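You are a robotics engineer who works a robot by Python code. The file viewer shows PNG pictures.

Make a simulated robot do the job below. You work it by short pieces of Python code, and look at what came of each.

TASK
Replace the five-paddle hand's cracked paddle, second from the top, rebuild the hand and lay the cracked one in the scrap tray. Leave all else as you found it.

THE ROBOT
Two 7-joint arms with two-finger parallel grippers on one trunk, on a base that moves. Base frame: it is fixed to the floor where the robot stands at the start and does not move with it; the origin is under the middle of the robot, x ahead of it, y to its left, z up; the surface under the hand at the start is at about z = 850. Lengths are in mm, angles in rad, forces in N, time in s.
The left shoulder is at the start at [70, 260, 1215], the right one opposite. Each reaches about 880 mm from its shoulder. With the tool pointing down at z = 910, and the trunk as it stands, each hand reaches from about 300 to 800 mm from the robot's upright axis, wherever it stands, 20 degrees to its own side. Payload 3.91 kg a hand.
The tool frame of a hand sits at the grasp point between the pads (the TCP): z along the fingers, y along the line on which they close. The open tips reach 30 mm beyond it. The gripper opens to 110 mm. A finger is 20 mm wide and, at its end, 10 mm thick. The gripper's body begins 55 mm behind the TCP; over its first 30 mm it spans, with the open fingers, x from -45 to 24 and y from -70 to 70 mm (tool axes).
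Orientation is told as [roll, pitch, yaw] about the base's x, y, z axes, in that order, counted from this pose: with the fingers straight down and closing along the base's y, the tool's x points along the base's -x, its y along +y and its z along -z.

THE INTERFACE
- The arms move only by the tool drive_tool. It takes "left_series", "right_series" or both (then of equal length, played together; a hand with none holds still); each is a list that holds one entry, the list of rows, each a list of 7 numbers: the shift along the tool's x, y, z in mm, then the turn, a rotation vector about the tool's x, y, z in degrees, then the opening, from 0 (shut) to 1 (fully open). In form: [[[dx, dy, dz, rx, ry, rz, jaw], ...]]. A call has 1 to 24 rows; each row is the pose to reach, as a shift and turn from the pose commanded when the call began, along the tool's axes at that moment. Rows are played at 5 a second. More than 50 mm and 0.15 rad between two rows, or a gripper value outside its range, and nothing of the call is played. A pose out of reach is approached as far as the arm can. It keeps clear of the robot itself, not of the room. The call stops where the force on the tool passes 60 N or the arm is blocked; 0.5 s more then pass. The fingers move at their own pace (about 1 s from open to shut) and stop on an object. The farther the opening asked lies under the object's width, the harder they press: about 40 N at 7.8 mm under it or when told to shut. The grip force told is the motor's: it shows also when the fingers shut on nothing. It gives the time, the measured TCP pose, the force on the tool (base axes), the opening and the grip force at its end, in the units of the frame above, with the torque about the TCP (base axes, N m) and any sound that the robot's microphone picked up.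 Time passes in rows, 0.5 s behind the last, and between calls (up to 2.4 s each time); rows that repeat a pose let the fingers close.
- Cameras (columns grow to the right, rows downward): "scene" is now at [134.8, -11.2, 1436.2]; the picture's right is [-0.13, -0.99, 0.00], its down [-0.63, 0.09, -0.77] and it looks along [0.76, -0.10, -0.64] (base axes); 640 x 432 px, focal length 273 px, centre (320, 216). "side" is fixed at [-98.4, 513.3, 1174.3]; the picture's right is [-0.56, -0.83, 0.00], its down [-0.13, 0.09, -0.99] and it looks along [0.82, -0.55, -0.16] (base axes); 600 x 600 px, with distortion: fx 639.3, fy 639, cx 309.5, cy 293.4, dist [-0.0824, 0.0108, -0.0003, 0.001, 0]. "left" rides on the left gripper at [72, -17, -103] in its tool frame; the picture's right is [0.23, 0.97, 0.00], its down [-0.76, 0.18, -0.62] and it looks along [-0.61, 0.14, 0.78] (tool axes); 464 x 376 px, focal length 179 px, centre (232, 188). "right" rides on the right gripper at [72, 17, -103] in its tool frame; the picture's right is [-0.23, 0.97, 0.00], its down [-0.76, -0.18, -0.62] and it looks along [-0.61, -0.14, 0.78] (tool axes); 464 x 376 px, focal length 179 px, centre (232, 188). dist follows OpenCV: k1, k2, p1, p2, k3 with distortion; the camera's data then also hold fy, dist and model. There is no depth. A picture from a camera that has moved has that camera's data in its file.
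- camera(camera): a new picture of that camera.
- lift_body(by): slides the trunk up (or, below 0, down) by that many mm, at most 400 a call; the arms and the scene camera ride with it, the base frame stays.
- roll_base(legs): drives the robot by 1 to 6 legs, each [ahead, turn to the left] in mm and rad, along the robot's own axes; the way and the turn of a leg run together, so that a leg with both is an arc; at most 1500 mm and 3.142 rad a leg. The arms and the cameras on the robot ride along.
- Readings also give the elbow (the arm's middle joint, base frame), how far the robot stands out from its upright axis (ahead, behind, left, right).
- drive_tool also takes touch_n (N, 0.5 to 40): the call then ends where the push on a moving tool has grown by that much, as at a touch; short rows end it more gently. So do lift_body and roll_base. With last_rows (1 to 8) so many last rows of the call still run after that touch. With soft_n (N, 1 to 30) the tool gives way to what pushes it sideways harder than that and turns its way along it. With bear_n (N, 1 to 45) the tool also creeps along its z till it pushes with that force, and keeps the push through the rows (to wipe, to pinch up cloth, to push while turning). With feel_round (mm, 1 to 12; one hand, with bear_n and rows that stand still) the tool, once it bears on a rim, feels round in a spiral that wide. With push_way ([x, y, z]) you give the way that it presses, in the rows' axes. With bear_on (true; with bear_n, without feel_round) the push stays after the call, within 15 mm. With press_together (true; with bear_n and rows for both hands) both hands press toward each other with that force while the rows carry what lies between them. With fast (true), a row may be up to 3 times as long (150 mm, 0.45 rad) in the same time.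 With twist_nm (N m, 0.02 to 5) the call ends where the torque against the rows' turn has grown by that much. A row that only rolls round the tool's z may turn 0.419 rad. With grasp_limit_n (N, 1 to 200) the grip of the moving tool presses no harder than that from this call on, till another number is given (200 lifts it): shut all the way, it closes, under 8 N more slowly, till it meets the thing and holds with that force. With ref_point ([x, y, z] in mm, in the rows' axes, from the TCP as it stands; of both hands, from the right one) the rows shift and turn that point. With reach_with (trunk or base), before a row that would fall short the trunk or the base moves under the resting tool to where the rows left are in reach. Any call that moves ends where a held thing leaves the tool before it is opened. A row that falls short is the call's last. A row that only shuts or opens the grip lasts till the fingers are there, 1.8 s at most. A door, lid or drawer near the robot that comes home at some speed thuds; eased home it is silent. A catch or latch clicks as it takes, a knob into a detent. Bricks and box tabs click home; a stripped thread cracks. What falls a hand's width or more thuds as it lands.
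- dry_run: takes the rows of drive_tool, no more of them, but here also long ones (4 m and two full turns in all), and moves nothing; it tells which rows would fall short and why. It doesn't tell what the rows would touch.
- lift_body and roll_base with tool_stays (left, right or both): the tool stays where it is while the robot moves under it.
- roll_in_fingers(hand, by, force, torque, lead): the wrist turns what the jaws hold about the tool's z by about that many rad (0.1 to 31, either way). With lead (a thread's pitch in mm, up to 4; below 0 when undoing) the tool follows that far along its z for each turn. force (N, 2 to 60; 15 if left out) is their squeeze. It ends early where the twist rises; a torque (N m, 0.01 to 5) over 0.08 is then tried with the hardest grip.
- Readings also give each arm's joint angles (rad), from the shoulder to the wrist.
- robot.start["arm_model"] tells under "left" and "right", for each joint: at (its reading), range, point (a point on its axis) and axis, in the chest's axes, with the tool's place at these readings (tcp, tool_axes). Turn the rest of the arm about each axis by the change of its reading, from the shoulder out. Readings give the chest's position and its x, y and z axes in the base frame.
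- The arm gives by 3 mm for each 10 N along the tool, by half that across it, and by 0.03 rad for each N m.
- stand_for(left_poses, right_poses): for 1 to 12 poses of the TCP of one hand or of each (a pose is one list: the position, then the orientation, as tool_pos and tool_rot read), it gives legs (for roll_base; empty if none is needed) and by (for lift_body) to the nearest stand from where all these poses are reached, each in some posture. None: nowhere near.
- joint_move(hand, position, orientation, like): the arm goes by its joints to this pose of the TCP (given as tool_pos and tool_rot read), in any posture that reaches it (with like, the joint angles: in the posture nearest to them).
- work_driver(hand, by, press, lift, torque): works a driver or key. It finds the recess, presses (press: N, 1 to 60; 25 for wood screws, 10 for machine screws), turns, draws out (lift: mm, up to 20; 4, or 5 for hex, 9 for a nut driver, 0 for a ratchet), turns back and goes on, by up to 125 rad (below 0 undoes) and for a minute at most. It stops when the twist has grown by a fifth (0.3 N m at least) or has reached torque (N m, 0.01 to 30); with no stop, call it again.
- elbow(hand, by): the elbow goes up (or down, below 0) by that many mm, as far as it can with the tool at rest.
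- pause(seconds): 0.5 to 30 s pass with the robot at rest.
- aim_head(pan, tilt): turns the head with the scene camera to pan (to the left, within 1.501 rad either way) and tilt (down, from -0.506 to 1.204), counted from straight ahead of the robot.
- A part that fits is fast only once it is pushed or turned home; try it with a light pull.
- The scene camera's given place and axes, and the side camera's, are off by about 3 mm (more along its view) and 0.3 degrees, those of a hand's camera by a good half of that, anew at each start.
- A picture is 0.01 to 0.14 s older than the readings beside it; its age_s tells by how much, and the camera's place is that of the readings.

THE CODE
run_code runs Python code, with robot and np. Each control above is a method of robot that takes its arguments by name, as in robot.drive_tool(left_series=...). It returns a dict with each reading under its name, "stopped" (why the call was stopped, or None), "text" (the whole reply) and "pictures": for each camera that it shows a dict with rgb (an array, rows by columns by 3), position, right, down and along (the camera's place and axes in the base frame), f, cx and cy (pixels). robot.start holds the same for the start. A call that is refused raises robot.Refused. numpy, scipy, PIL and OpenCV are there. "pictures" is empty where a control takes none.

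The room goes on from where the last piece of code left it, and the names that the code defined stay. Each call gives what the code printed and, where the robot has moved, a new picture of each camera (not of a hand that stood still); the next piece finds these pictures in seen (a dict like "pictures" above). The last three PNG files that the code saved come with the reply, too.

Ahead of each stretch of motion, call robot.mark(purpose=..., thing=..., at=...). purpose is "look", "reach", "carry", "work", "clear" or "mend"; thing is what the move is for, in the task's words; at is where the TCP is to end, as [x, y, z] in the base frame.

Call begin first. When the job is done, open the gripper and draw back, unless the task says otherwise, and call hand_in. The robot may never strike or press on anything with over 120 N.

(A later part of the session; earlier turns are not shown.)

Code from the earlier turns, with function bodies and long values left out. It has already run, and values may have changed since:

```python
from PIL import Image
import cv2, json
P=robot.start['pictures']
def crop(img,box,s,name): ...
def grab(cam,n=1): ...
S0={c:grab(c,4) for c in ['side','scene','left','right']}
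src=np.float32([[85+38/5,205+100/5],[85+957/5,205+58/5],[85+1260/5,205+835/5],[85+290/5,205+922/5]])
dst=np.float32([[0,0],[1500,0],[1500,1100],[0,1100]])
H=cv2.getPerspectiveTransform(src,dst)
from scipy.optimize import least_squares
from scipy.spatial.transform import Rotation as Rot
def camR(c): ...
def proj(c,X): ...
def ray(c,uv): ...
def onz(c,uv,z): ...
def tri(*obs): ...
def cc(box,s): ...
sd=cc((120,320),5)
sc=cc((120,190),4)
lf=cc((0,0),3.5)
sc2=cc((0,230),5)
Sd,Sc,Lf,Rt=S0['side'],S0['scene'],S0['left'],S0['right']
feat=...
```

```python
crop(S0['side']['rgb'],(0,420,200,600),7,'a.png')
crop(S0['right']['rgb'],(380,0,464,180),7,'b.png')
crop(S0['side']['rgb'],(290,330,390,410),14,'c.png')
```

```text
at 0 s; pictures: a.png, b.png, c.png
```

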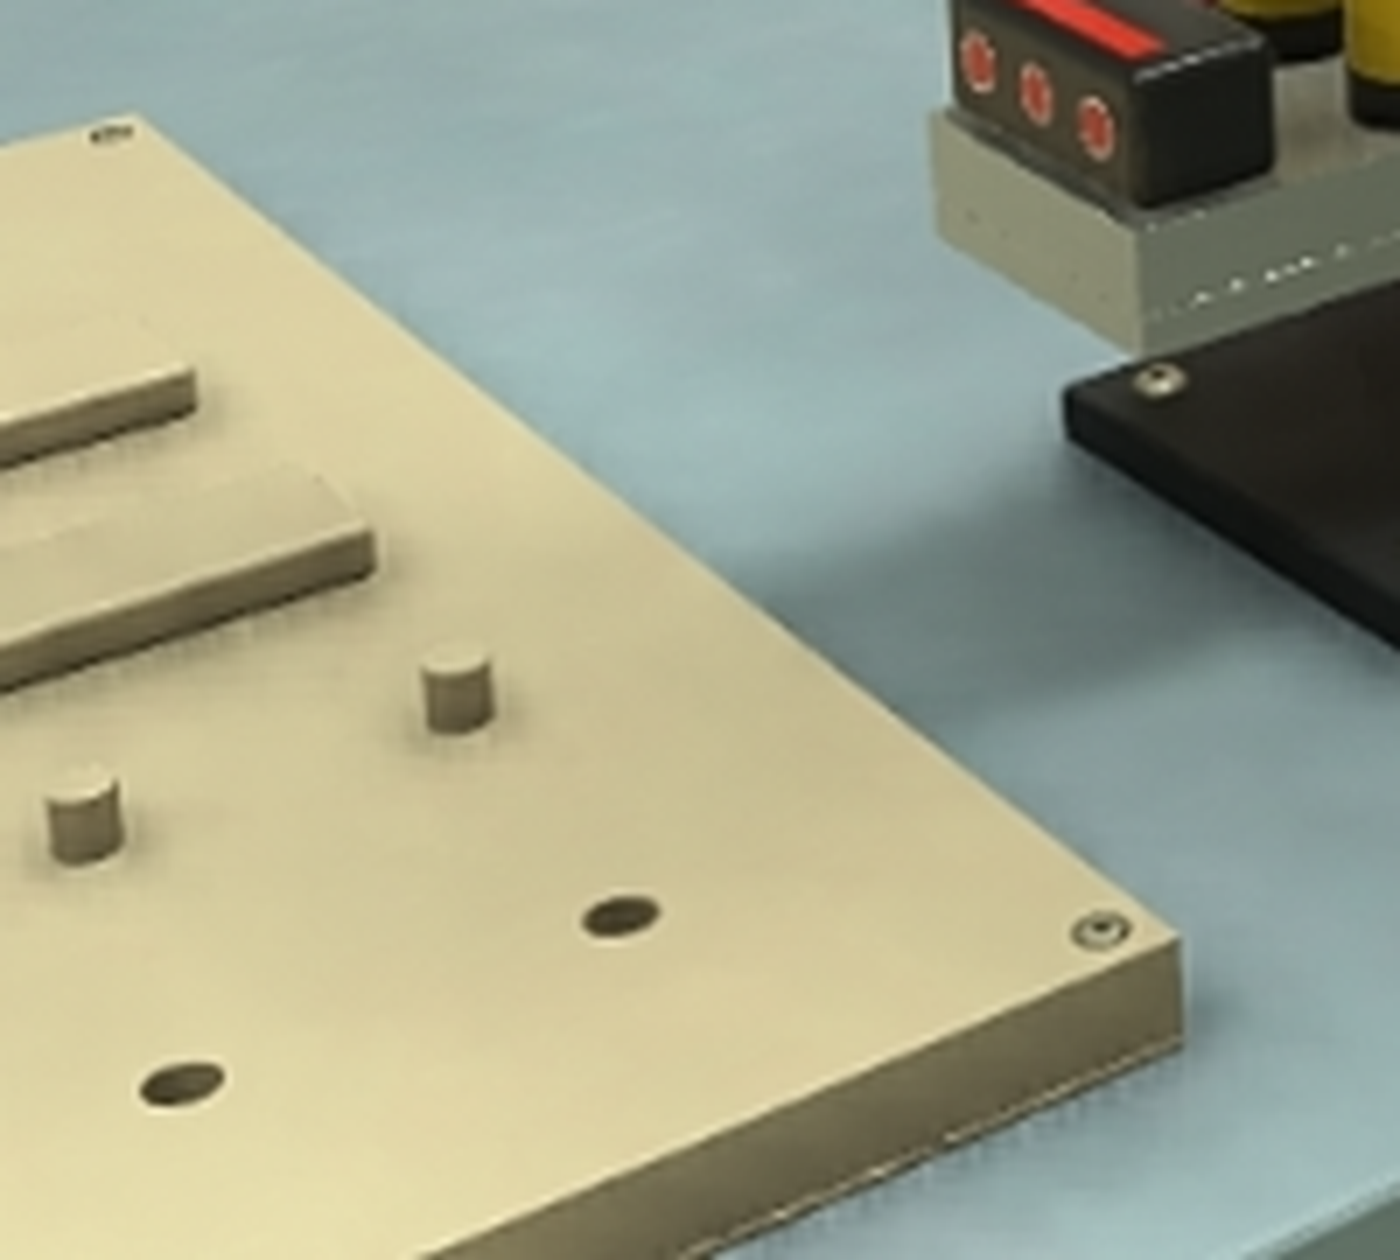

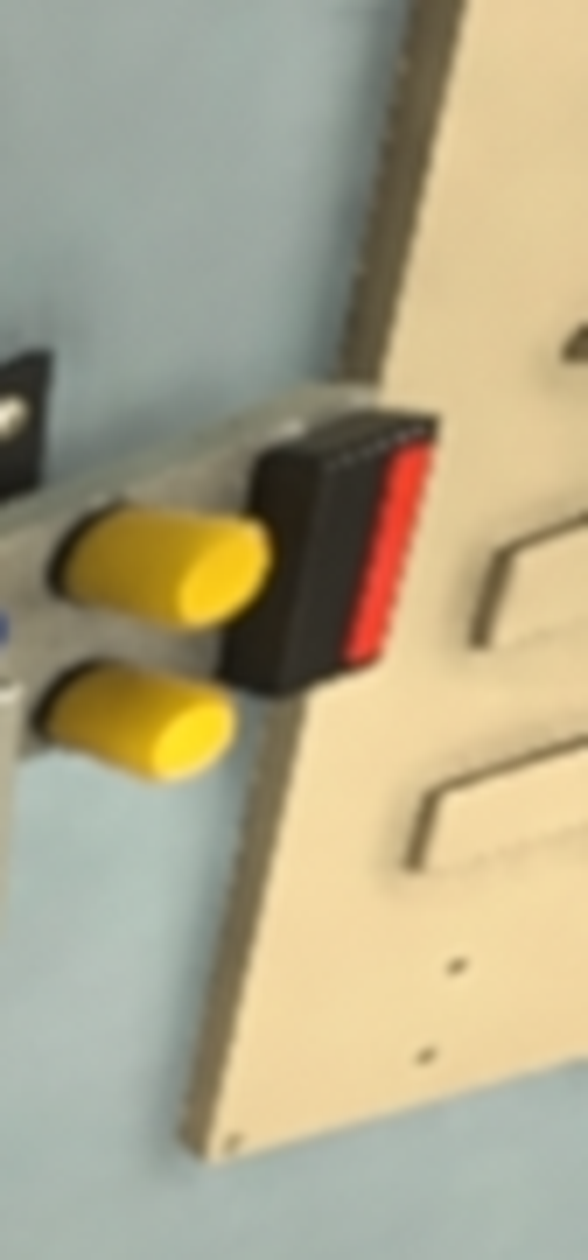

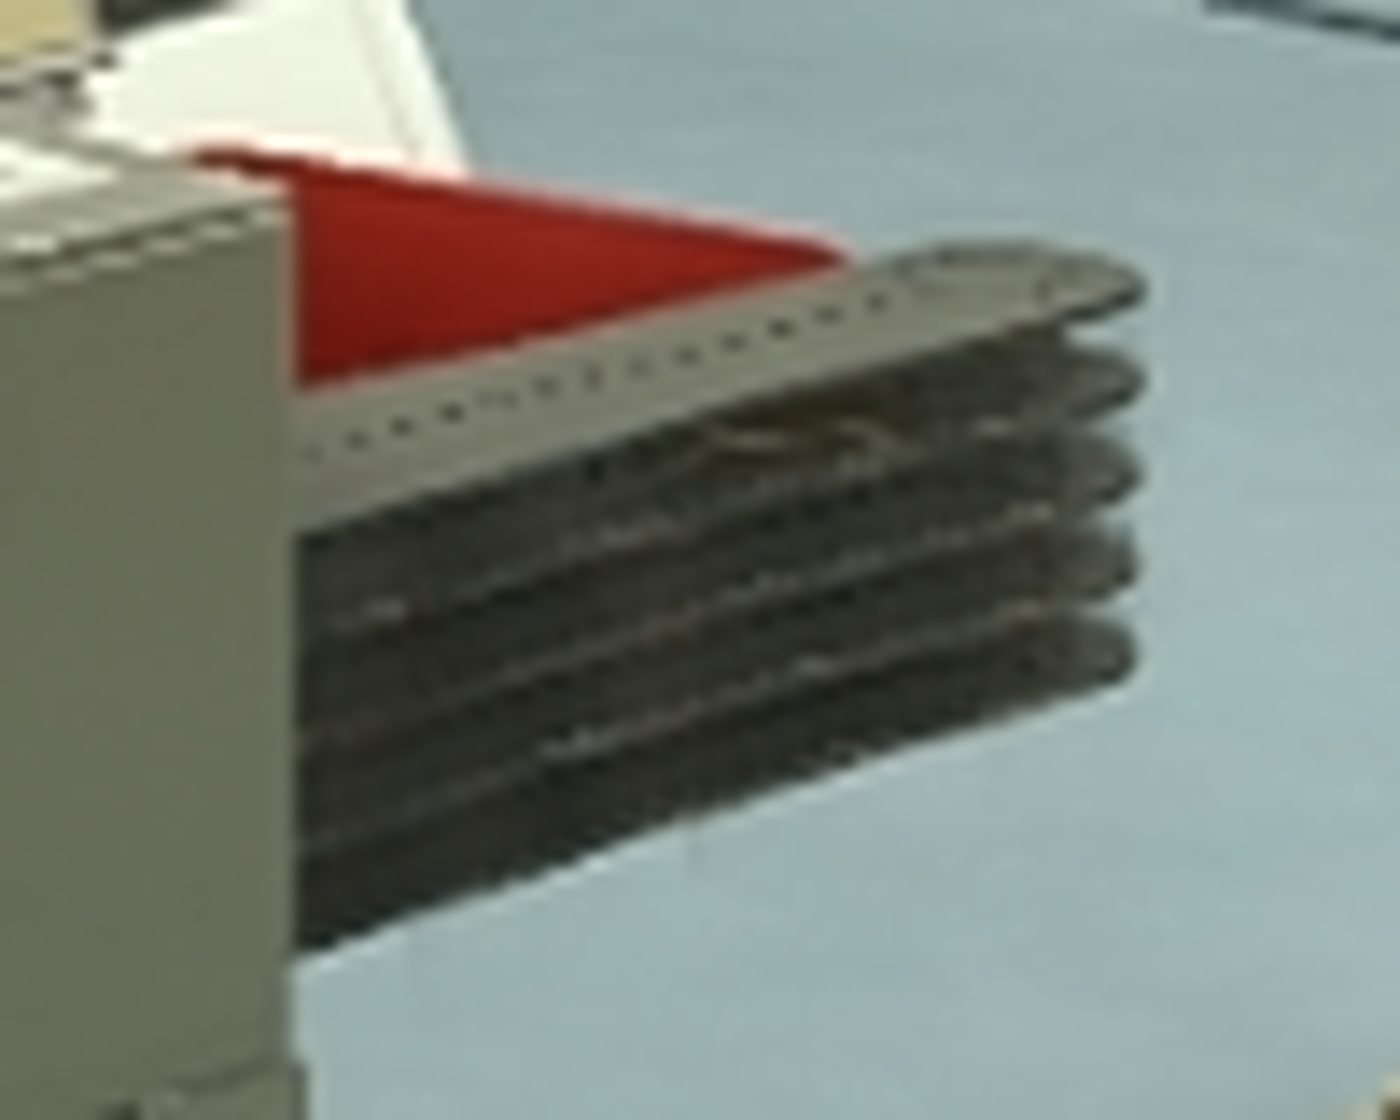

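```python
for k in S0: S0[k]['name']=k
rt=cc((70,30),3.5); rt2=cc((380,0),7); sc3=cc((300,210),8); sd2=cc((360,335),7); sd3=cc((0,420),7)
OBS={
'scrNL':[(Sd,sd(423,888)),(Sc,sc(212,563)),(Lf,lf(659,199)),(Rt,rt(1088,103))],
'scrNR':[(Sd,sd(872,714)),(Sc,sc(450,498)),(Lf,lf(402,180)),(Rt,rt(847,205))],
'covNL':[(Sd,sd(665,185)),(Sc,sc(292,360)),(Lf,lf(362,237)),(Rt,rt(1094,241))],
'covNR':[(Sd,sd(953,118)),(Sc,sc(470,323)),(Lf,lf(97,221)),(Rt,rt(873,319))],
'covFL':[(Sd,sd(512,140)),(Sc,sc(288,278)),(Lf,lf(417,409)),(Rt,rt(1083,364))],
'blueN':[(Sd,sd(557,428)),(Sc,sc(270,420)),(Lf,lf(501,259)),(Rt,rt(1071,212))],
'blueF':[(Sd,sd(463,389)),(Sc,sc(273,365)),(Lf,lf(520,353))],
'tip':[(Sd,(290+985/14,330+283/14)),(Sc,sc(690,271)),(Rt,rt(633,434))],
'rkNL':[(Rt,rt(492,263)),(Sc,sc3(208,810)),(Sd,sd2(531,682))],
'rkFL':[(Rt,rt(552,397)),(Sc,sc3(116,548)),(Sd,sd2(140,557))],
'rkNR':[(Rt,rt(70,466)),(Sc,sc3(1252,510))],
'rkFR':[(Rt,rt(162,552)),(Sc,sc3(1078,301))],
'spN':[(Rt,rt(189,451)),(Sc,sc3(946,494)),(Sd,sd2(1093,290))],
'spF':[(Rt,rt(236,504)),(Sc,sc3(858,384)),(Sd,sd2(900,246))],
'h1':[(Sc,sc2(483,646)),(Lf,lf(940,165)),(Sd,sd3(621,916))],
'h2':[(Sc,sc2(321,689)),(Lf,lf(1053,173)),(Sd,sd3(182,1084))],
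'h3':[(Sc,sc2(152,735)),(Lf,lf(1164,182))],
'sh1':[(Sc,sc2(592,181)),(Lf,lf(897,605)),(Rt,rt2(457,966))],
'sh2':[(Sc,sc2(607,132)),(Lf,lf(889,644)),(Rt,rt2(426,1055))],
'bdNR':[(Sc,sc2(579,722)),(Lf,lf(861,33)),(Sd,sd3(1101,930))],
'bdFR':[(Sc,sc2(728,90)),(Lf,lf(813,655)),(Sd,sd3(111,133)),(Rt,rt2(233,1143))],
'pin1':[(Sc,sc2(529,493)),(Lf,lf(910,308)),(Sd,sd3(455,660))],
'pin2':[(Sc,sc2(396,529)),(Lf,lf(1005,315)),(Sd,sd3(82,785))],
}
CAMS=['scene','side','left','right']
CORR={k:np.zeros(6) for k in CAMS}
def corr(c,p=None):
    p=CORR[c['name']] if p is None else p
    R=camR(c); R2=Rot.from_rotvec(p[3:]).as_matrix()@R
    d=dict(c); d['position']=np.array(c['position'])+p[:3]@R; d['right'],d['down'],d['along']=R2; return d
PTS={}
def BA(extra=None,verbose=True,sig=0.35):
    names=[k for k in OBS if len(OBS[k])>1]
    X0=np.array([PTS[k] if k in PTS else tri(*OBS[k])[0] for k in names])
    def res(x):
        cp={k:x[6*i:6*i+6]*[1,1,1,1e-3,1e-3,1e-3] for i,k in enumerate(CAMS)}; X=dict(zip(names,x[24:].reshape(-1,3))); r=[]
        cache={}
        for k in names:
            for c,uv in OBS[k]:
                if id(c) not in cache: cache[id(c)]=corr(c,cp[c['name']])
                r.append((proj(cache[id(c)],X[k])-uv)/sig)
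        for k in CAMS:
            s=0.6 if k in('left','right') else 1
            r.append(cp[k]/(s*np.array([2.5,2.5,4,.005,.005,.005])))
        if extra: r.append(np.array(extra(X)))
        return np.concatenate(r)
    x0=np.concatenate([np.concatenate([CORR[k]*[1,1,1,1e3,1e3,1e3] for k in CAMS]),X0.ravel()])
    s=least_squares(res,x0,loss='soft_l1',f_scale=2)
    for i,k in enumerate(CAMS): CORR[k]=s.x[6*i:6*i+6]*[1,1,1,1e-3,1e-3,1e-3]
    for k,X in zip(names,s.x[24:].reshape(-1,3)):
        PTS[k]=X
        if verbose: print(k,X,np.concatenate([proj(corr(c),X)-uv for c,uv in OBS[k]]))
    for k in CAMS: print(k,CORR[k]*[1,1,1,1e3,1e3,1e3])
def flat(X):
    r=[]
    for g in [['h1','h2','h3','sh1','sh2'],['rkNL','rkFL','rkNR','rkFR'],['scrNL','scrNR'],['covNL','covNR','covFL'],['spN','spF'],['bdNR','bdFR'],['pin1','pin2']]:
        z=np.array([X[k][2] for k in g]); r+=list((z-z.mean())/0.3)
    return r
BA(flat)
for a,b in [('scrNL','scrNR'),('covNL','covNR'),('covNL','covFL'),('rkNL','rkNR'),('spN','spF'),('h3','h1'),('bdNR','bdFR'),('blueN','blueF')]:
    d=PTS[b]-PTS[a]; print(a,b,round(np.linalg.norm(d),1),round(np.degrees(np.arctan2(d[1],d[0])),2))
```

```text
scrNL [468.8 262.  861.3] [ 0.   0.   0.1 -0.2  0.1  0.   0.  -0.1]
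scrNR [490.1 138.2 861.4] [ 0.1 -0.1  0.1  0.3  0.1  0.1  0.1  0. ]
covNL [491.5 189.5 995.7] [ 0.2 -0.2 -1.1  0.4 -0.1  0.7 -0.4 -0.5]
covNR [505.7 104.9 995.6] [ 0.1  0.3 -0.4 -0.6 -0.  -0.4  0.1  0.7]
covFL [546.4 199.4 995.8] [-0.2 -0.3  0.8  0.   0.2  0.1 -0.2 -0.7]
blueN [497.2 214.2 943.2] [ 0.   0.4  0.1 -0.  -0.4 -0.   0.7  0.4]
blueF [532.3 220.2 943.7] [-0.3  0.   0.2  0.1 -0.3 -0.2]
tip [554.2  -7.8 961.6] [-0.2 -0.1  0.1  0.1 -0.2 -0.1]
rkNL [474.4 -74.7 855.8] [-0.   0.1 -0.  -0.1  0.1  0.2]
rkFL [570.3 -59.2 855.7] [ 0.3  0.2 -0.1  0.1  0.2 -0.1]
rkNR [ 539.  -434.7  855.7] [-0.1 -0.5 -0.1 -0.7]
rkFR [ 632.5 -419.2  855.8] [0.2 0.3 0.1 0.4]
spN [ 542.6 -324.9  873.8] [-0.3  0.1 -0.2  0.2 -0.1 -0.1]
spF [ 592.  -315.5  873.9] [ 0.2  0.   0.1 -0.1  0.1  0.1]
h1 [424.3 393.3 866. ] [ 0.2  0.   0.1 -0.1 -0.1 -0. ]
h2 [415.  447.5 866. ] [ 0.1  0.3 -0.   0.1 -0.  -0.1]
h3 [405.9 501.5 866. ] [-0.1  0.2 -0.2  0.1]
sh1 [670.1 451.2 866. ] [-0.  -0.1  0.  -0.2  0.   0.1]
sh2 [705.5 456.9 866. ] [ 0.3 -0.1  0.3 -0.2  0.1  0.1]
bdNR [389.4 343.7 866.2] [ 0.1  0.1 -0.  -0.1 -0.1 -0.1]
bdFR [729.3 402.4 866.4] [ 0.1  0.   0.1 -0.1 -0.1 -0.  -0.2 -0.1]
pin1 [484.5 398.3 874.5] [ 0.1 -0.   0.5  0.2  0.2  0. ]
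pin2 [476.2 447.5 874.4] [-0.4 -0.5 -0.1  0.   0.2  0.1]
scene [-0.1  2.   0.8  5.3 -4.3  3.9]
side [-0.6 -0.6  1.4  0.3  1.7  0.2]
left [ 0.4  0.6 -0.6 -1.7 -1.3  0.6]
right [-0.6 -0.1  0.2  0.8  1.3  0. ]
scrNL scrNR 125.6 -80.25
covNL covNR 85.8 -80.49
covNL covFL 55.8 10.22
rkNL rkNR 365.7 -79.83
spN spF 50.3 10.74
h3 h1 109.8 -80.37
bdNR bdFR 344.9 9.8
blueN blueF 35.7 9.76
at 0 s; pictures: none, as the robot has not moved
```

```python
R0=np.diag([-1.,1,-1])
def RR(rpy): return Rot.from_euler('xyz',rpy).as_matrix()@R0
def RY(deg): return RR([0,0,np.radians(deg)])
def rpy(R): return Rot.from_matrix(R@R0).as_euler('xyz')
LAST=dict(robot.start)
def meas(h,r=None):
    r=r or LAST; return np.array(r[h+'_tool_pos'],float),RR(r[h+'_tool_rot'])
CMD={h:meas(h) for h in('left','right')}; JAW={'left':110.,'right':110.}
TH=9.75; U=np.array([np.cos(np.radians(TH)),np.sin(np.radians(TH)),0]); V=np.array([-U[1],U[0],0]); Z=np.array([0,0,1.])
def torow(h,p,R,j,base=None):
    p0,Rc=base or CMD[h]
    return [float(x) for x in list(Rc.T@(np.array(p)-p0))+list(np.degrees(Rot.from_matrix(Rc.T@R).as_rotvec()))+[min(1,max(0,j/110.))]]
def dry(h,poses):
    rows=[torow(h,p,RY(y),110) for p,y in poses]
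    r=robot.dry_run(**{h+'_series':[rows]}); return r['text']
C=np.array([526.0,152.2,0])
print(dry('left',[(C+Z*1060,-80.25),(C+Z*985,-80.25),([520,420,1060],-80.25),([520,420,905],-80.25),([660,540,905],-80.25)]))
print(dry('right',[([567,-320,1000],100),([567,-320,900],190.7),([540,0,1060],140),(C+Z*980,99.75),([720,20,900],99.75)]))
print(dry('right',[([567,-320,900],10.7),([540,0,1060],-40),(C+Z*980,-80.25),([720,20,900],-80.25)]))
im=cv2.resize(Sd['rgb'],None,fx=3,fy=3,interpolation=cv2.INTER_CUBIC)
for h in CMD:
    p,R=CMD[h]
    for sy in(-1,1):
        for dx in(-10,10):
            for dy in(55,65):
                for dz in (0,30):
                    u=proj(corr(Sd),p+R@[dx,sy*dy,dz])*3; cv2.circle(im,(int(u[0]),int(u[1])),2,(255,0,0) if dz else (0,0,255),-1)
Image.fromarray(im[350:850,0:1500]).save('a.png')
# tray
for uv,z in [((388,155),885),((828,17),885),((890,95),885),((413,245),885)]: print(onz(corr(Sc),sc(*uv),z))
print(tri((corr(Sc),sc(388,155)),(corr(Sd),sd(168,343))))
```

```text
left hand would fall short: row 5 (row 5: joint 3 at its end (1 is at the shoulder); short by 11.0 mm and 0.0 rad; another posture of the arm reaches the last pose; with reach_with the robot looks for a place from which the rows are in reach)
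right hand would fall short: row 1, 2, 3, 4, 5 (row 1: joint 3, 7 at its end (1 is at the shoulder); short by 313.0 mm and 1.501 rad; no clear posture reaches the last pose from here; it does with the base 100.0 mm ahead and 0.0 to the left; it does with the tool turned by [0.087, -0.524, 0.0] rad about the base axes; with reach_with the robot looks for a place from which the rows are in reach)
right hand would fall short: row 1, 2, 3, 4 (row 1: joint 3, 7 at its end (1 is at the shoulder); short by 281.0 mm and 0.14 rad; no clear posture reaches the last pose from here; it does with the base 100.0 mm ahead and 0.0 to the left; it does with the tool turned by [0.087, -0.524, 0.0] rad about the base axes; with reach_with the robot looks for a place from which the rows are in reach)
[764.9 207.8 885. ]
[ 897.8 -142.5  885. ]
[ 786.3 -174.9  885. ]
[670.3 177.4 885. ]
(array([759.9, 206.4, 890.7]), array([-0.2, -0.3,  0.1,  0.1]))
at 0 s; pictures: scene, side, a.png
```

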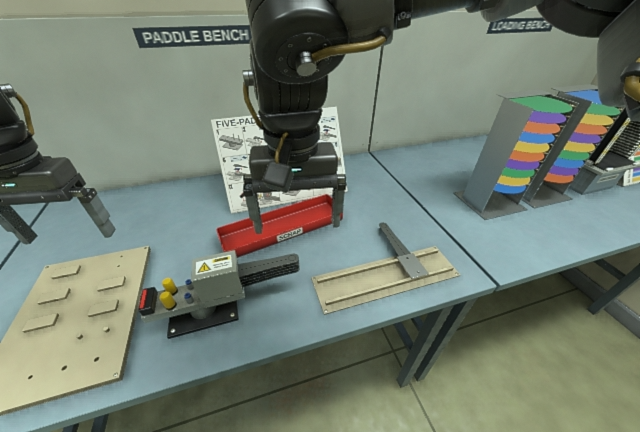

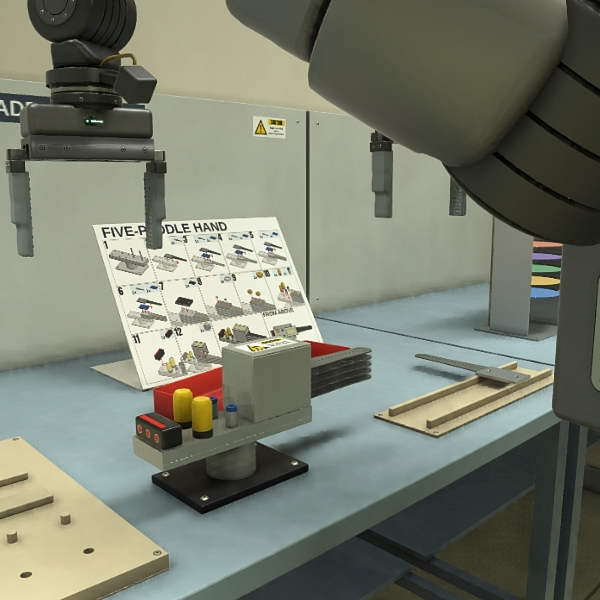

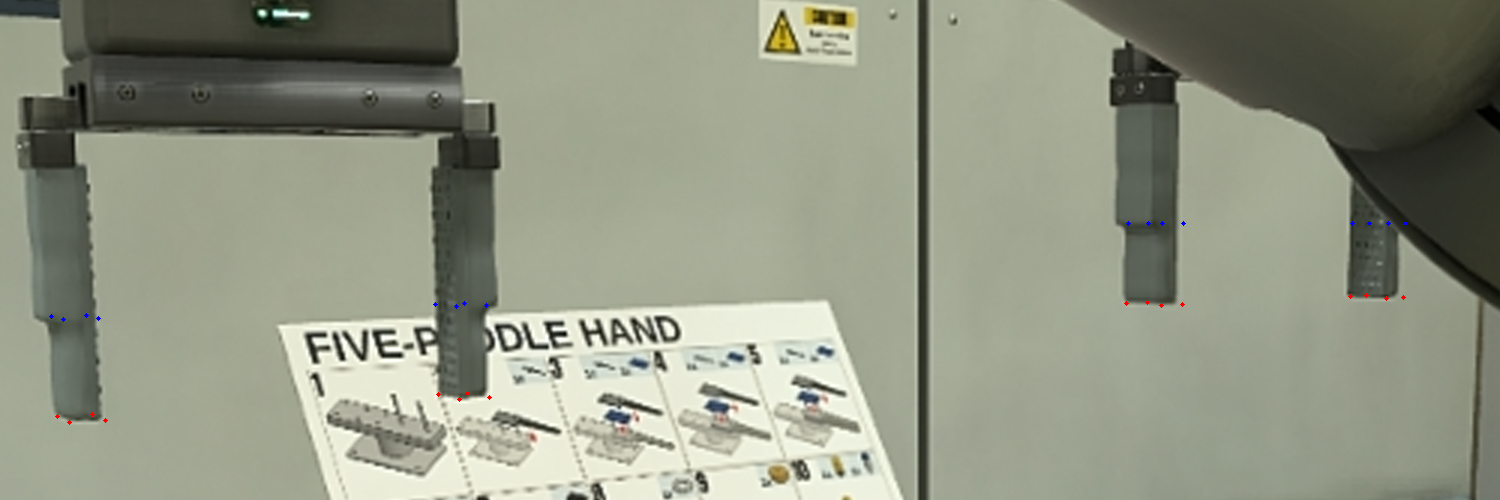

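```python
AM=robot.start['arm_model']
def fk(h,q,chest=np.array([0,0,1215.]),full=False):
    m=AM[h]; R=np.eye(3); t=np.zeros(3); pts=[]; axs=[]
    for i in range(7):
        a=np.array(m['axis'][i]); a=a/np.linalg.norm(a); p=np.array(m['point'][i])
        pts.append(R@p+t+chest); axs.append(R@a)
        Ri=cv2.Rodrigues(a*(q[i]-m['at'][i]))[0]
        t=t+R@(p-Ri@p); R=R@Ri
    p=R@np.array(m['tcp'])+t+chest; Rt_=R@np.array(m['tool_axes']).T
    return (p,Rt_,np.array(pts),np.array(axs)) if full else (p,Rt_)
def ik(h,p,R,q0,chest=np.array([0,0,1215.]),n=60,center=0.0):
    rg=np.array(AM[h]['range']); q=np.array(q0,float)
    for it in range(n):
        pp,Rr,pts,axs=fk(h,q,chest,True)
        e=np.concatenate([(np.array(p)-pp)/300,cv2.Rodrigues(R@Rr.T)[0].ravel()])
        if np.linalg.norm(e)<3e-4 and center==0: break
        J=np.vstack([np.cross(axs,pp-pts).T/300,axs.T]); free=np.ones(7,bool)
        for k in range(3):
            Jf=J*free; Ji=Jf.T@np.linalg.inv(Jf@Jf.T+1e-4*np.eye(6)); dq=Ji@e
            if center:
                mid=rg.mean(1); hw=(rg[:,1]-rg[:,0])/2; g=-((q-mid)/hw)**7
                dq+=center*(np.diag(free*1.)-Ji@Jf)@g
            hit=((q+dq>rg[:,1])&(q>=rg[:,1]-1e-6))|((q+dq<rg[:,0])&(q<=rg[:,0]+1e-6))
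            if not hit.any(): break
            free&=~hit
        s=min(1,0.3/max(1e-9,np.abs(dq).max())); q=np.clip(q+dq*s,rg[:,0],rg[:,1])
    pp,Rr,pts,_=fk(h,q,chest,True)
    return q,np.linalg.norm(pp-p),np.linalg.norm(cv2.Rodrigues(R@Rr.T)[0]),pts[3]
np.set_printoptions(precision=2)
rng=np.random.default_rng(0)
def sols(h,p,yaw,cz=1215,N=25):
    rg=np.array(AM[h]['range']); out=[]
    for i in range(N):
        q,e,er,el=ik(h,np.array(p,float),RY(yaw),rng.uniform(rg[:,0],rg[:,1]),np.array([0,0,cz*1.]),n=80,center=0.15)
        if e<1 and er<.01 and not any(np.abs(q-o[0]).max()<0.4 for o in out): out.append((q,el))
    return out
for h,p,y in [('right',[567,-320,900],10.7),('right',[526,152,985],-80.25),('right',[526,152,985],99.75),('left',[526,152,985],-80.25),('left',[560,420,905],-80.25)]:
    print(h,p,y)
    for q,el in sols(h,p,y): print('   ',q,el)
```

```text
right [567, -320, 900] 10.7
    [ 1.67 -0.39  1.95  1.52  1.23  0.11 -2.89] [ 429.9  -142.79 1240.48]
    [ 1.69  0.63 -1.99  1.52 -1.23  0.11  2.27] [ 391.88 -459.63 1240.61]
right [526, 152, 985] -80.25
right [526, 152, 985] 99.75
left [526, 152, 985] -80.25
    [ 1.92  0.32 -2.03  1.76 -1.17  0.26  1.59] [ 420.18  351.78 1329.05]
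left [560, 420, 905] -80.25
    [-1.15  2.53  0.46  1.54 -0.72  0.36  1.07] [ 371.65  465.46 1319.28]
    [ 1.74 -0.14  2.07  1.47  1.11  0.21  1.97] [ 445.31  233.41 1264.61]
    [ 1.72  0.8  -2.02  1.44 -1.24  0.14  0.82] [ 353.65  510.66 1242.81]
at 0 s; pictures: none, as the robot has not moved
```

```python
import time
def P_(p,y): return [float(p[0]),float(p[1]),float(p[2]),0,0,float(np.radians((y+180)%360-180))]
t0=time.time()
for L,Rr in [([P_([526,152,985],-80.25),P_([560,420,905],-80.25)],[P_([526,152,985],-80.25),P_([567,-320,900],10.7),P_([760,80,890],-80.25)]),
             ([P_([526,152,985],-80.25),P_([560,420,905],-80.25)],[P_([526,152,985],99.75),P_([567,-320,900],190.7),P_([760,80,890],99.75)]),
             ([P_([526,152,985],-80.25),P_([560,420,905],-80.25),P_([567,-320,900],10.7),P_([760,80,890],-80.25)],None)]:
    try:
        r=robot.stand_for(left_poses=L,right_poses=Rr) if Rr else robot.stand_for(left_poses=L)
        print(r['text'])
    except Exception as e: print(e)
def inrob(p,hd,xy=(0,0)):
    return Rot.from_euler('z',-hd,degrees=True).apply(np.array(p,float)-[xy[0],xy[1],0])
for hd in (0,10,16,22):
  for cz in (1115,1215,1300):
    s=sols('right',inrob([526,152,985],hd),99.75-hd,cz,N=8)
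    print(hd,cz,[ (q) for q,el in s])
print(time.time()-t0)
```

```text
legs: [[0.0, 0.321], [237.2, 0.0], [0.0, -0.321]]
by: 0.0
legs: [[0.0, 0.588], [270.4, 0.0], [0.0, -0.588]]
by: 0.0
legs: [[0.0, -1.047]]
by: 0.0
0 1115 []
0 1215 []
0 1300 []
10 1115 []
10 1215 [array([ 1.87, -0.24, -2.02,  1.19, -1.18,  0.46,  1.46])]
10 1300 [array([ 1.66, -0.25, -2.  ,  1.09, -1.2 ,  0.28,  1.38])]
16 1115 [array([ 2.1 , -0.1 , -2.04,  1.35, -1.17,  0.63,  1.56])]
16 1215 [array([ 1.88, -0.08, -2.02,  1.37, -1.17,  0.4 ,  1.57])]
16 1300 [array([ 1.68, -0.09, -2.  ,  1.28, -1.18,  0.23,  1.5 ])]
22 1115 []
22 1215 [array([ 1.9 ,  0.07, -2.02,  1.52, -1.16,  0.35,  1.67])]
22 1300 [array([ 1.7 ,  0.06, -2.  ,  1.45, -1.17,  0.18,  1.61])]
5.138900518417358
at 0 s; pictures: scene, side
```

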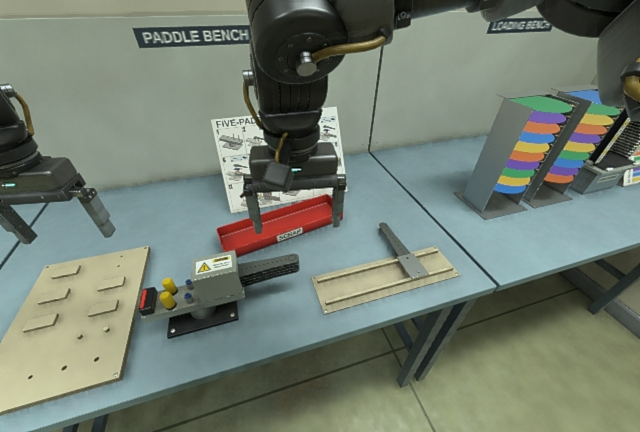

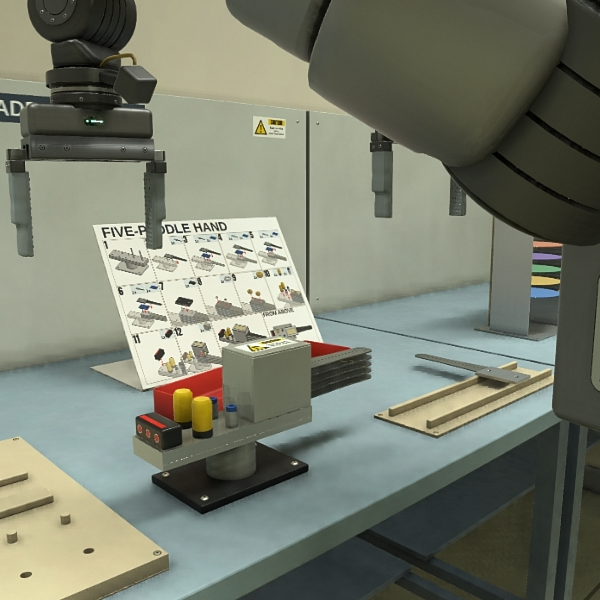

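```python
def margin(h,q):
    rg=np.array(AM[h]['range']); m=np.minimum(q-rg[:,0],rg[:,1]-q); m[3]=min(m[3],q[3]-0.3); return m[:6].min()
qR=np.array([1.88,-0.08,-2.02,1.37,-1.17,0.4,1.57]); qL=np.array([1.92,0.32,-2.03,1.76,-1.17,0.26,1.59])
tests=[('right',[526,152,985],99.75),('right',[526,152,1060],99.75),('right',[567,-320,900],190.7),('right',[535,-130,900],190),('right',[745,90,890],110),('right',[745,90,1000],110),
       ('left',[526,152,985],-80.25),('left',[526,152,1080],-80.25),('left',[480,420,900],-80.25),('left',[615,425,900],-80.25),('left',[640,280,940],-80.25)]
for hd in (10,15,20,25):
  for a in (0,50,90):
    th=np.radians(hd); xy=(a*np.sin(th)/th,a*(1-np.cos(th))/th); o=[]
    for h,p,y in tests:
        q0=(qR if h=='right' else qL).copy()
        if y>150: q0[6]=2.5
        q,e,er,el=ik(h,inrob(p,hd,xy),RY(y-hd),q0,n=80,center=0.1)
        o.append(round(margin(h,q),2) if e<1.5 and er<.01 else -round(e))
    print(hd,a,[float(x) for x in o])
for uv in [(0,431),(200,387),(480,297)]:
    pass
for uv in [(340,945),(1295,655)]:
    X=onz(corr(Sc),sc2(*uv),850); print('edge',X,X@U)
Image.fromarray(S0['right']['rgb'][:80,100:350]).resize((1000,320)).save('a.png')
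print(onz(corr(Rt),(215,19),0),onz(corr(Rt),(215,19),100),onz(corr(Rt),(215,19),250))
```

```text
10 0 [0.16, 0.15, 0.23, 0.29, -77.0, -76.0, 0.31, 0.3, 0.26, 0.21, 0.22]
10 50 [0.2, 0.2, 0.21, 0.29, -31.0, -31.0, 0.33, 0.33, 0.25, 0.25, 0.26]
10 90 [0.21, 0.22, 0.2, 0.29, 0.09, 0.12, 0.34, 0.35, 0.24, 0.26, 0.28]
15 0 [0.29, 0.28, 0.2, 0.27, -52.0, -51.0, 0.3, 0.3, 0.27, 0.12, 0.06]
15 50 [0.32, 0.32, 0.18, 0.27, -8.0, 0.0, 0.33, 0.34, 0.27, 0.24, 0.25]
15 90 [0.32, 0.33, 0.16, 0.23, 0.24, 0.23, 0.35, 0.36, 0.26, 0.26, 0.28]
20 0 [0.3, 0.3, 0.17, 0.26, -29.0, -29.0, 0.22, 0.21, 0.27, -19.0, -23.0]
20 50 [0.33, 0.33, 0.13, 0.25, 0.25, 0.21, 0.29, 0.29, 0.28, 0.23, 0.24]
20 90 [0.34, 0.35, 0.1, 0.15, 0.26, 0.24, 0.32, 0.34, 0.28, 0.26, 0.27]
25 0 [0.3, 0.3, 0.12, 0.23, -4.0, -4.0, 0.09, 0.07, 0.27, -42.0, -23.0]
25 50 [0.32, 0.33, 0.08, 0.22, 0.24, 0.21, 0.17, 0.17, 0.29, 0.18, 0.03]
25 90 [0.34, 0.34, 0.06, 0.07, 0.27, 0.24, 0.21, 0.23, 0.29, 0.25, 0.21]
edge [331.07 405.78 850.  ] 395.00839697544774
edge [385.26  76.8  850.  ] 392.69912589376366
[261.74 -68.2    0.  ] [271.39 -63.27 100.  ] [285.87 -55.87 250.  ]
at 0 s; pictures: a.png
```

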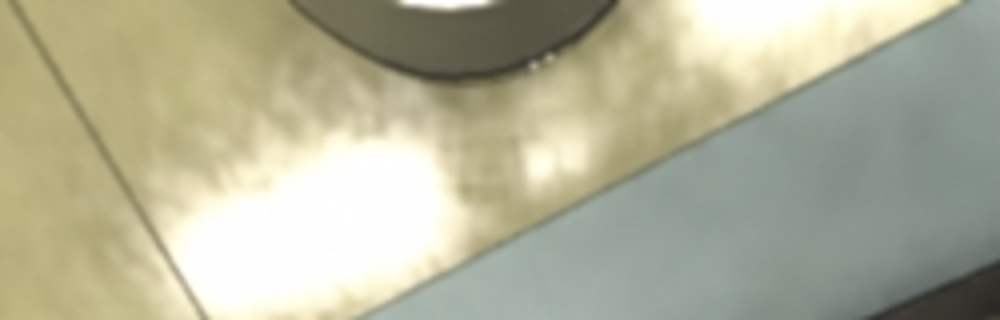

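```python
def upd(r,show=True,hands=('left','right')):
    global LAST
    LAST=r
    if show:
        print('t',r['t'],'stopped:',r['stopped'])
        for h in hands:
            print(' ',h,np.array(r[h+'_tool_pos']),'rpy',np.degrees(r[h+'_tool_rot']),'F',r[h+'_wrist_force'],'T',r[h+'_ft_torque'],'w',r[h+'_grip_width'],'g',r[h+'_grasp_force'],'q',np.array(r[h+'_joint angles']))
        for line in r['text'].split('\n'):
            k=line.split(':')[0]
            if not(k.startswith(('left_','right_','trunk','robot x','stands','chest','head')) or k=='t'): print('  >',line)
robot.mark(purpose='reach',thing="the five-paddle hand's cover",at=[526,152,1060])
r=robot.roll_base(legs=[[65,0.314]])
upd(r); print(r['text'])
for h in CMD: CMD[h]=meas(h)
```

```text
t 1.9 stopped: None
  left [ 440.6  499.9 1146.1] rpy [-0.11 -0.06 17.76] F [-0.3, 0.8, -0.8] T [-0.02, 0.0, 0.02] w 110.0 g 0.0 q [ 2.32  0.71 -2.12  1.75 -1.46  0.53  2.49]
  right [ 504.1  129.8 1172.7] rpy [ 0.    0.   17.82] F [-0.1, 0.6, 0.2] T [-0.01, 0.05, 0.02] w 109.9 g 0.0 q [ 2.34  0.05 -1.9   1.73 -1.15  0.72 -3.01]
t: 1.9
left_tool_pos: [440.6, 499.9, 1146.1]
left_tool_rot: [-0.002, -0.001, 0.31]
left_wrist_force: [-0.3, 0.8, -0.8]
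left_ft_torque: [-0.02, 0.0, 0.02]
left_grip_width: 110.0
left_grasp_force: 0.0
left_joint angles: [2.316, 0.707, -2.115, 1.749, -1.461, 0.531, 2.487]
left_elbow: [205.5, 565.0, 1412.4]
right_tool_pos: [504.1, 129.8, 1172.7]
right_tool_rot: [0.0, 0.0, 0.311]
right_wrist_force: [-0.1, 0.6, 0.2]
right_ft_torque: [-0.01, 0.05, 0.02]
right_grip_width: 109.9
right_grasp_force: 0.0
right_joint angles: [2.342, 0.051, -1.901, 1.73, -1.152, 0.716, -3.011]
right_elbow: [472.5, -120.9, 1472.7]
trunk travel left (down, up): [-725.0, 215.0]
robot x, y, heading: [59.9, 6.7, 0.307]
stands out: [563.0, 284.0, 569.0, 326.0]
chest position: [63.6, 10.8, 1214.1]
chest axes: [[0.9522, 0.3056, -0.0007], [-0.3056, 0.9522, -0.001], [0.0003, 0.0012, 1.0]]
head pan, tilt: [-0.134, 0.691]
at 2 s; pictures: scene, right, left, side
```

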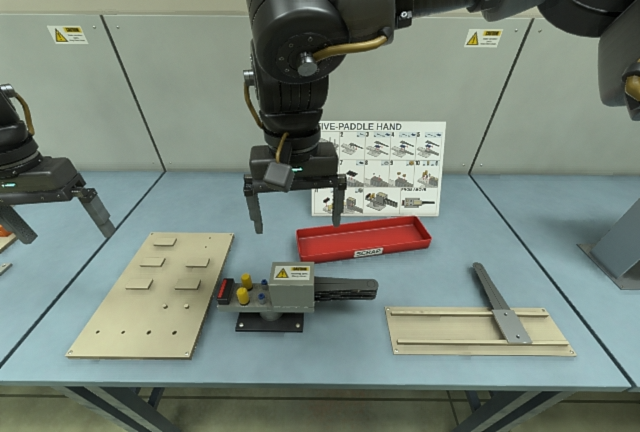

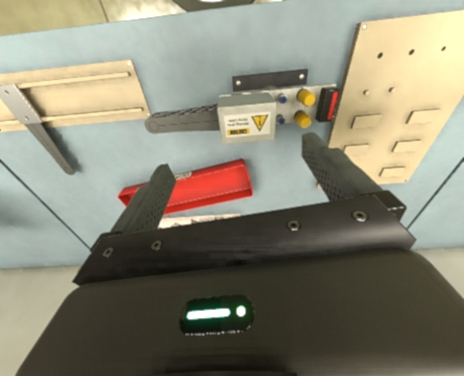

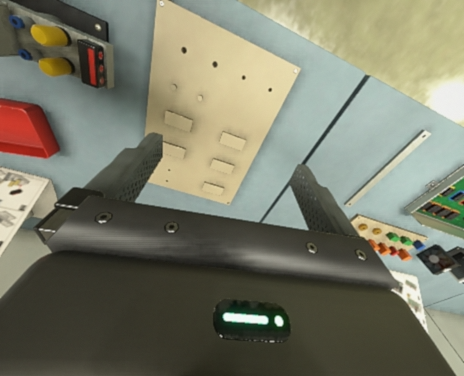

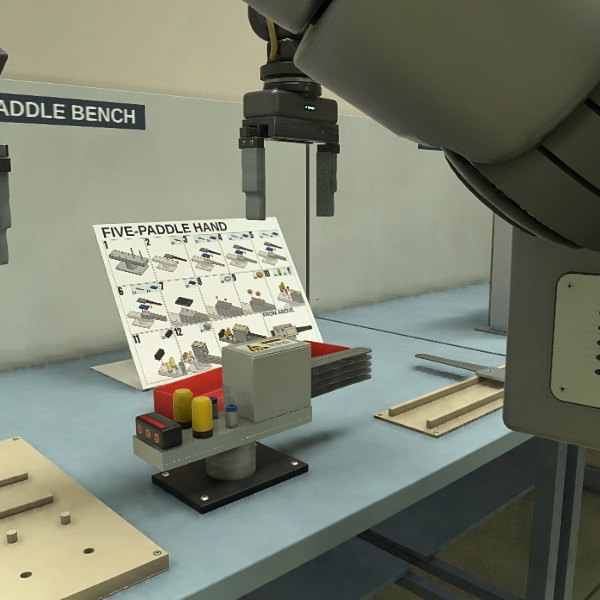

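```python
S1={c:grab(c,3) for c in CAMS}
for k in S1: S1[k]['name']=k
def view(c,box,s,name,pts=None,lines=None,lab=False):
    im=Image.fromarray(c['rgb']).crop(box); im=np.array(im.resize((int(im.width*s),int(im.height*s)),Image.LANCZOS))
    cc_=corr(c)
    def px(X): return (proj(cc_,X)-box[:2])*s
    def front(X): return (np.array(X)-cc_['position'])@cc_['along']>5
    if pts is not None:
        it=pts.items() if isinstance(pts,dict) else enumerate(pts)
        for k,X in it:
            if not front(X): continue
            u=px(X)
            if abs(u).max()>5000: continue
            cv2.drawMarker(im,(int(u[0]),int(u[1])),(255,0,255),cv2.MARKER_CROSS,9,1)
            if lab: cv2.putText(im,str(k),(int(u[0])+6,int(u[1])-6),0,0.4,(255,0,255),1)
    for L in lines or []:
        u=np.array([px(X) for X in L]); cv2.polylines(im,[np.round((u-0.5)*16).astype(np.int32)],False,(0,255,0),1,cv2.LINE_AA,4)
    if name: Image.fromarray(im).save(name)
    return im
view(S1['right'],(0,10,464,200),3.3,'a.png',PTS)
view(S1['left'],(0,0,320,210),4.5,'b.png',PTS)
view(S1['scene'],(60,200,590,370),3,'c.png',PTS)
```

```text
at 2 s; pictures: a.png, b.png, c.png
```

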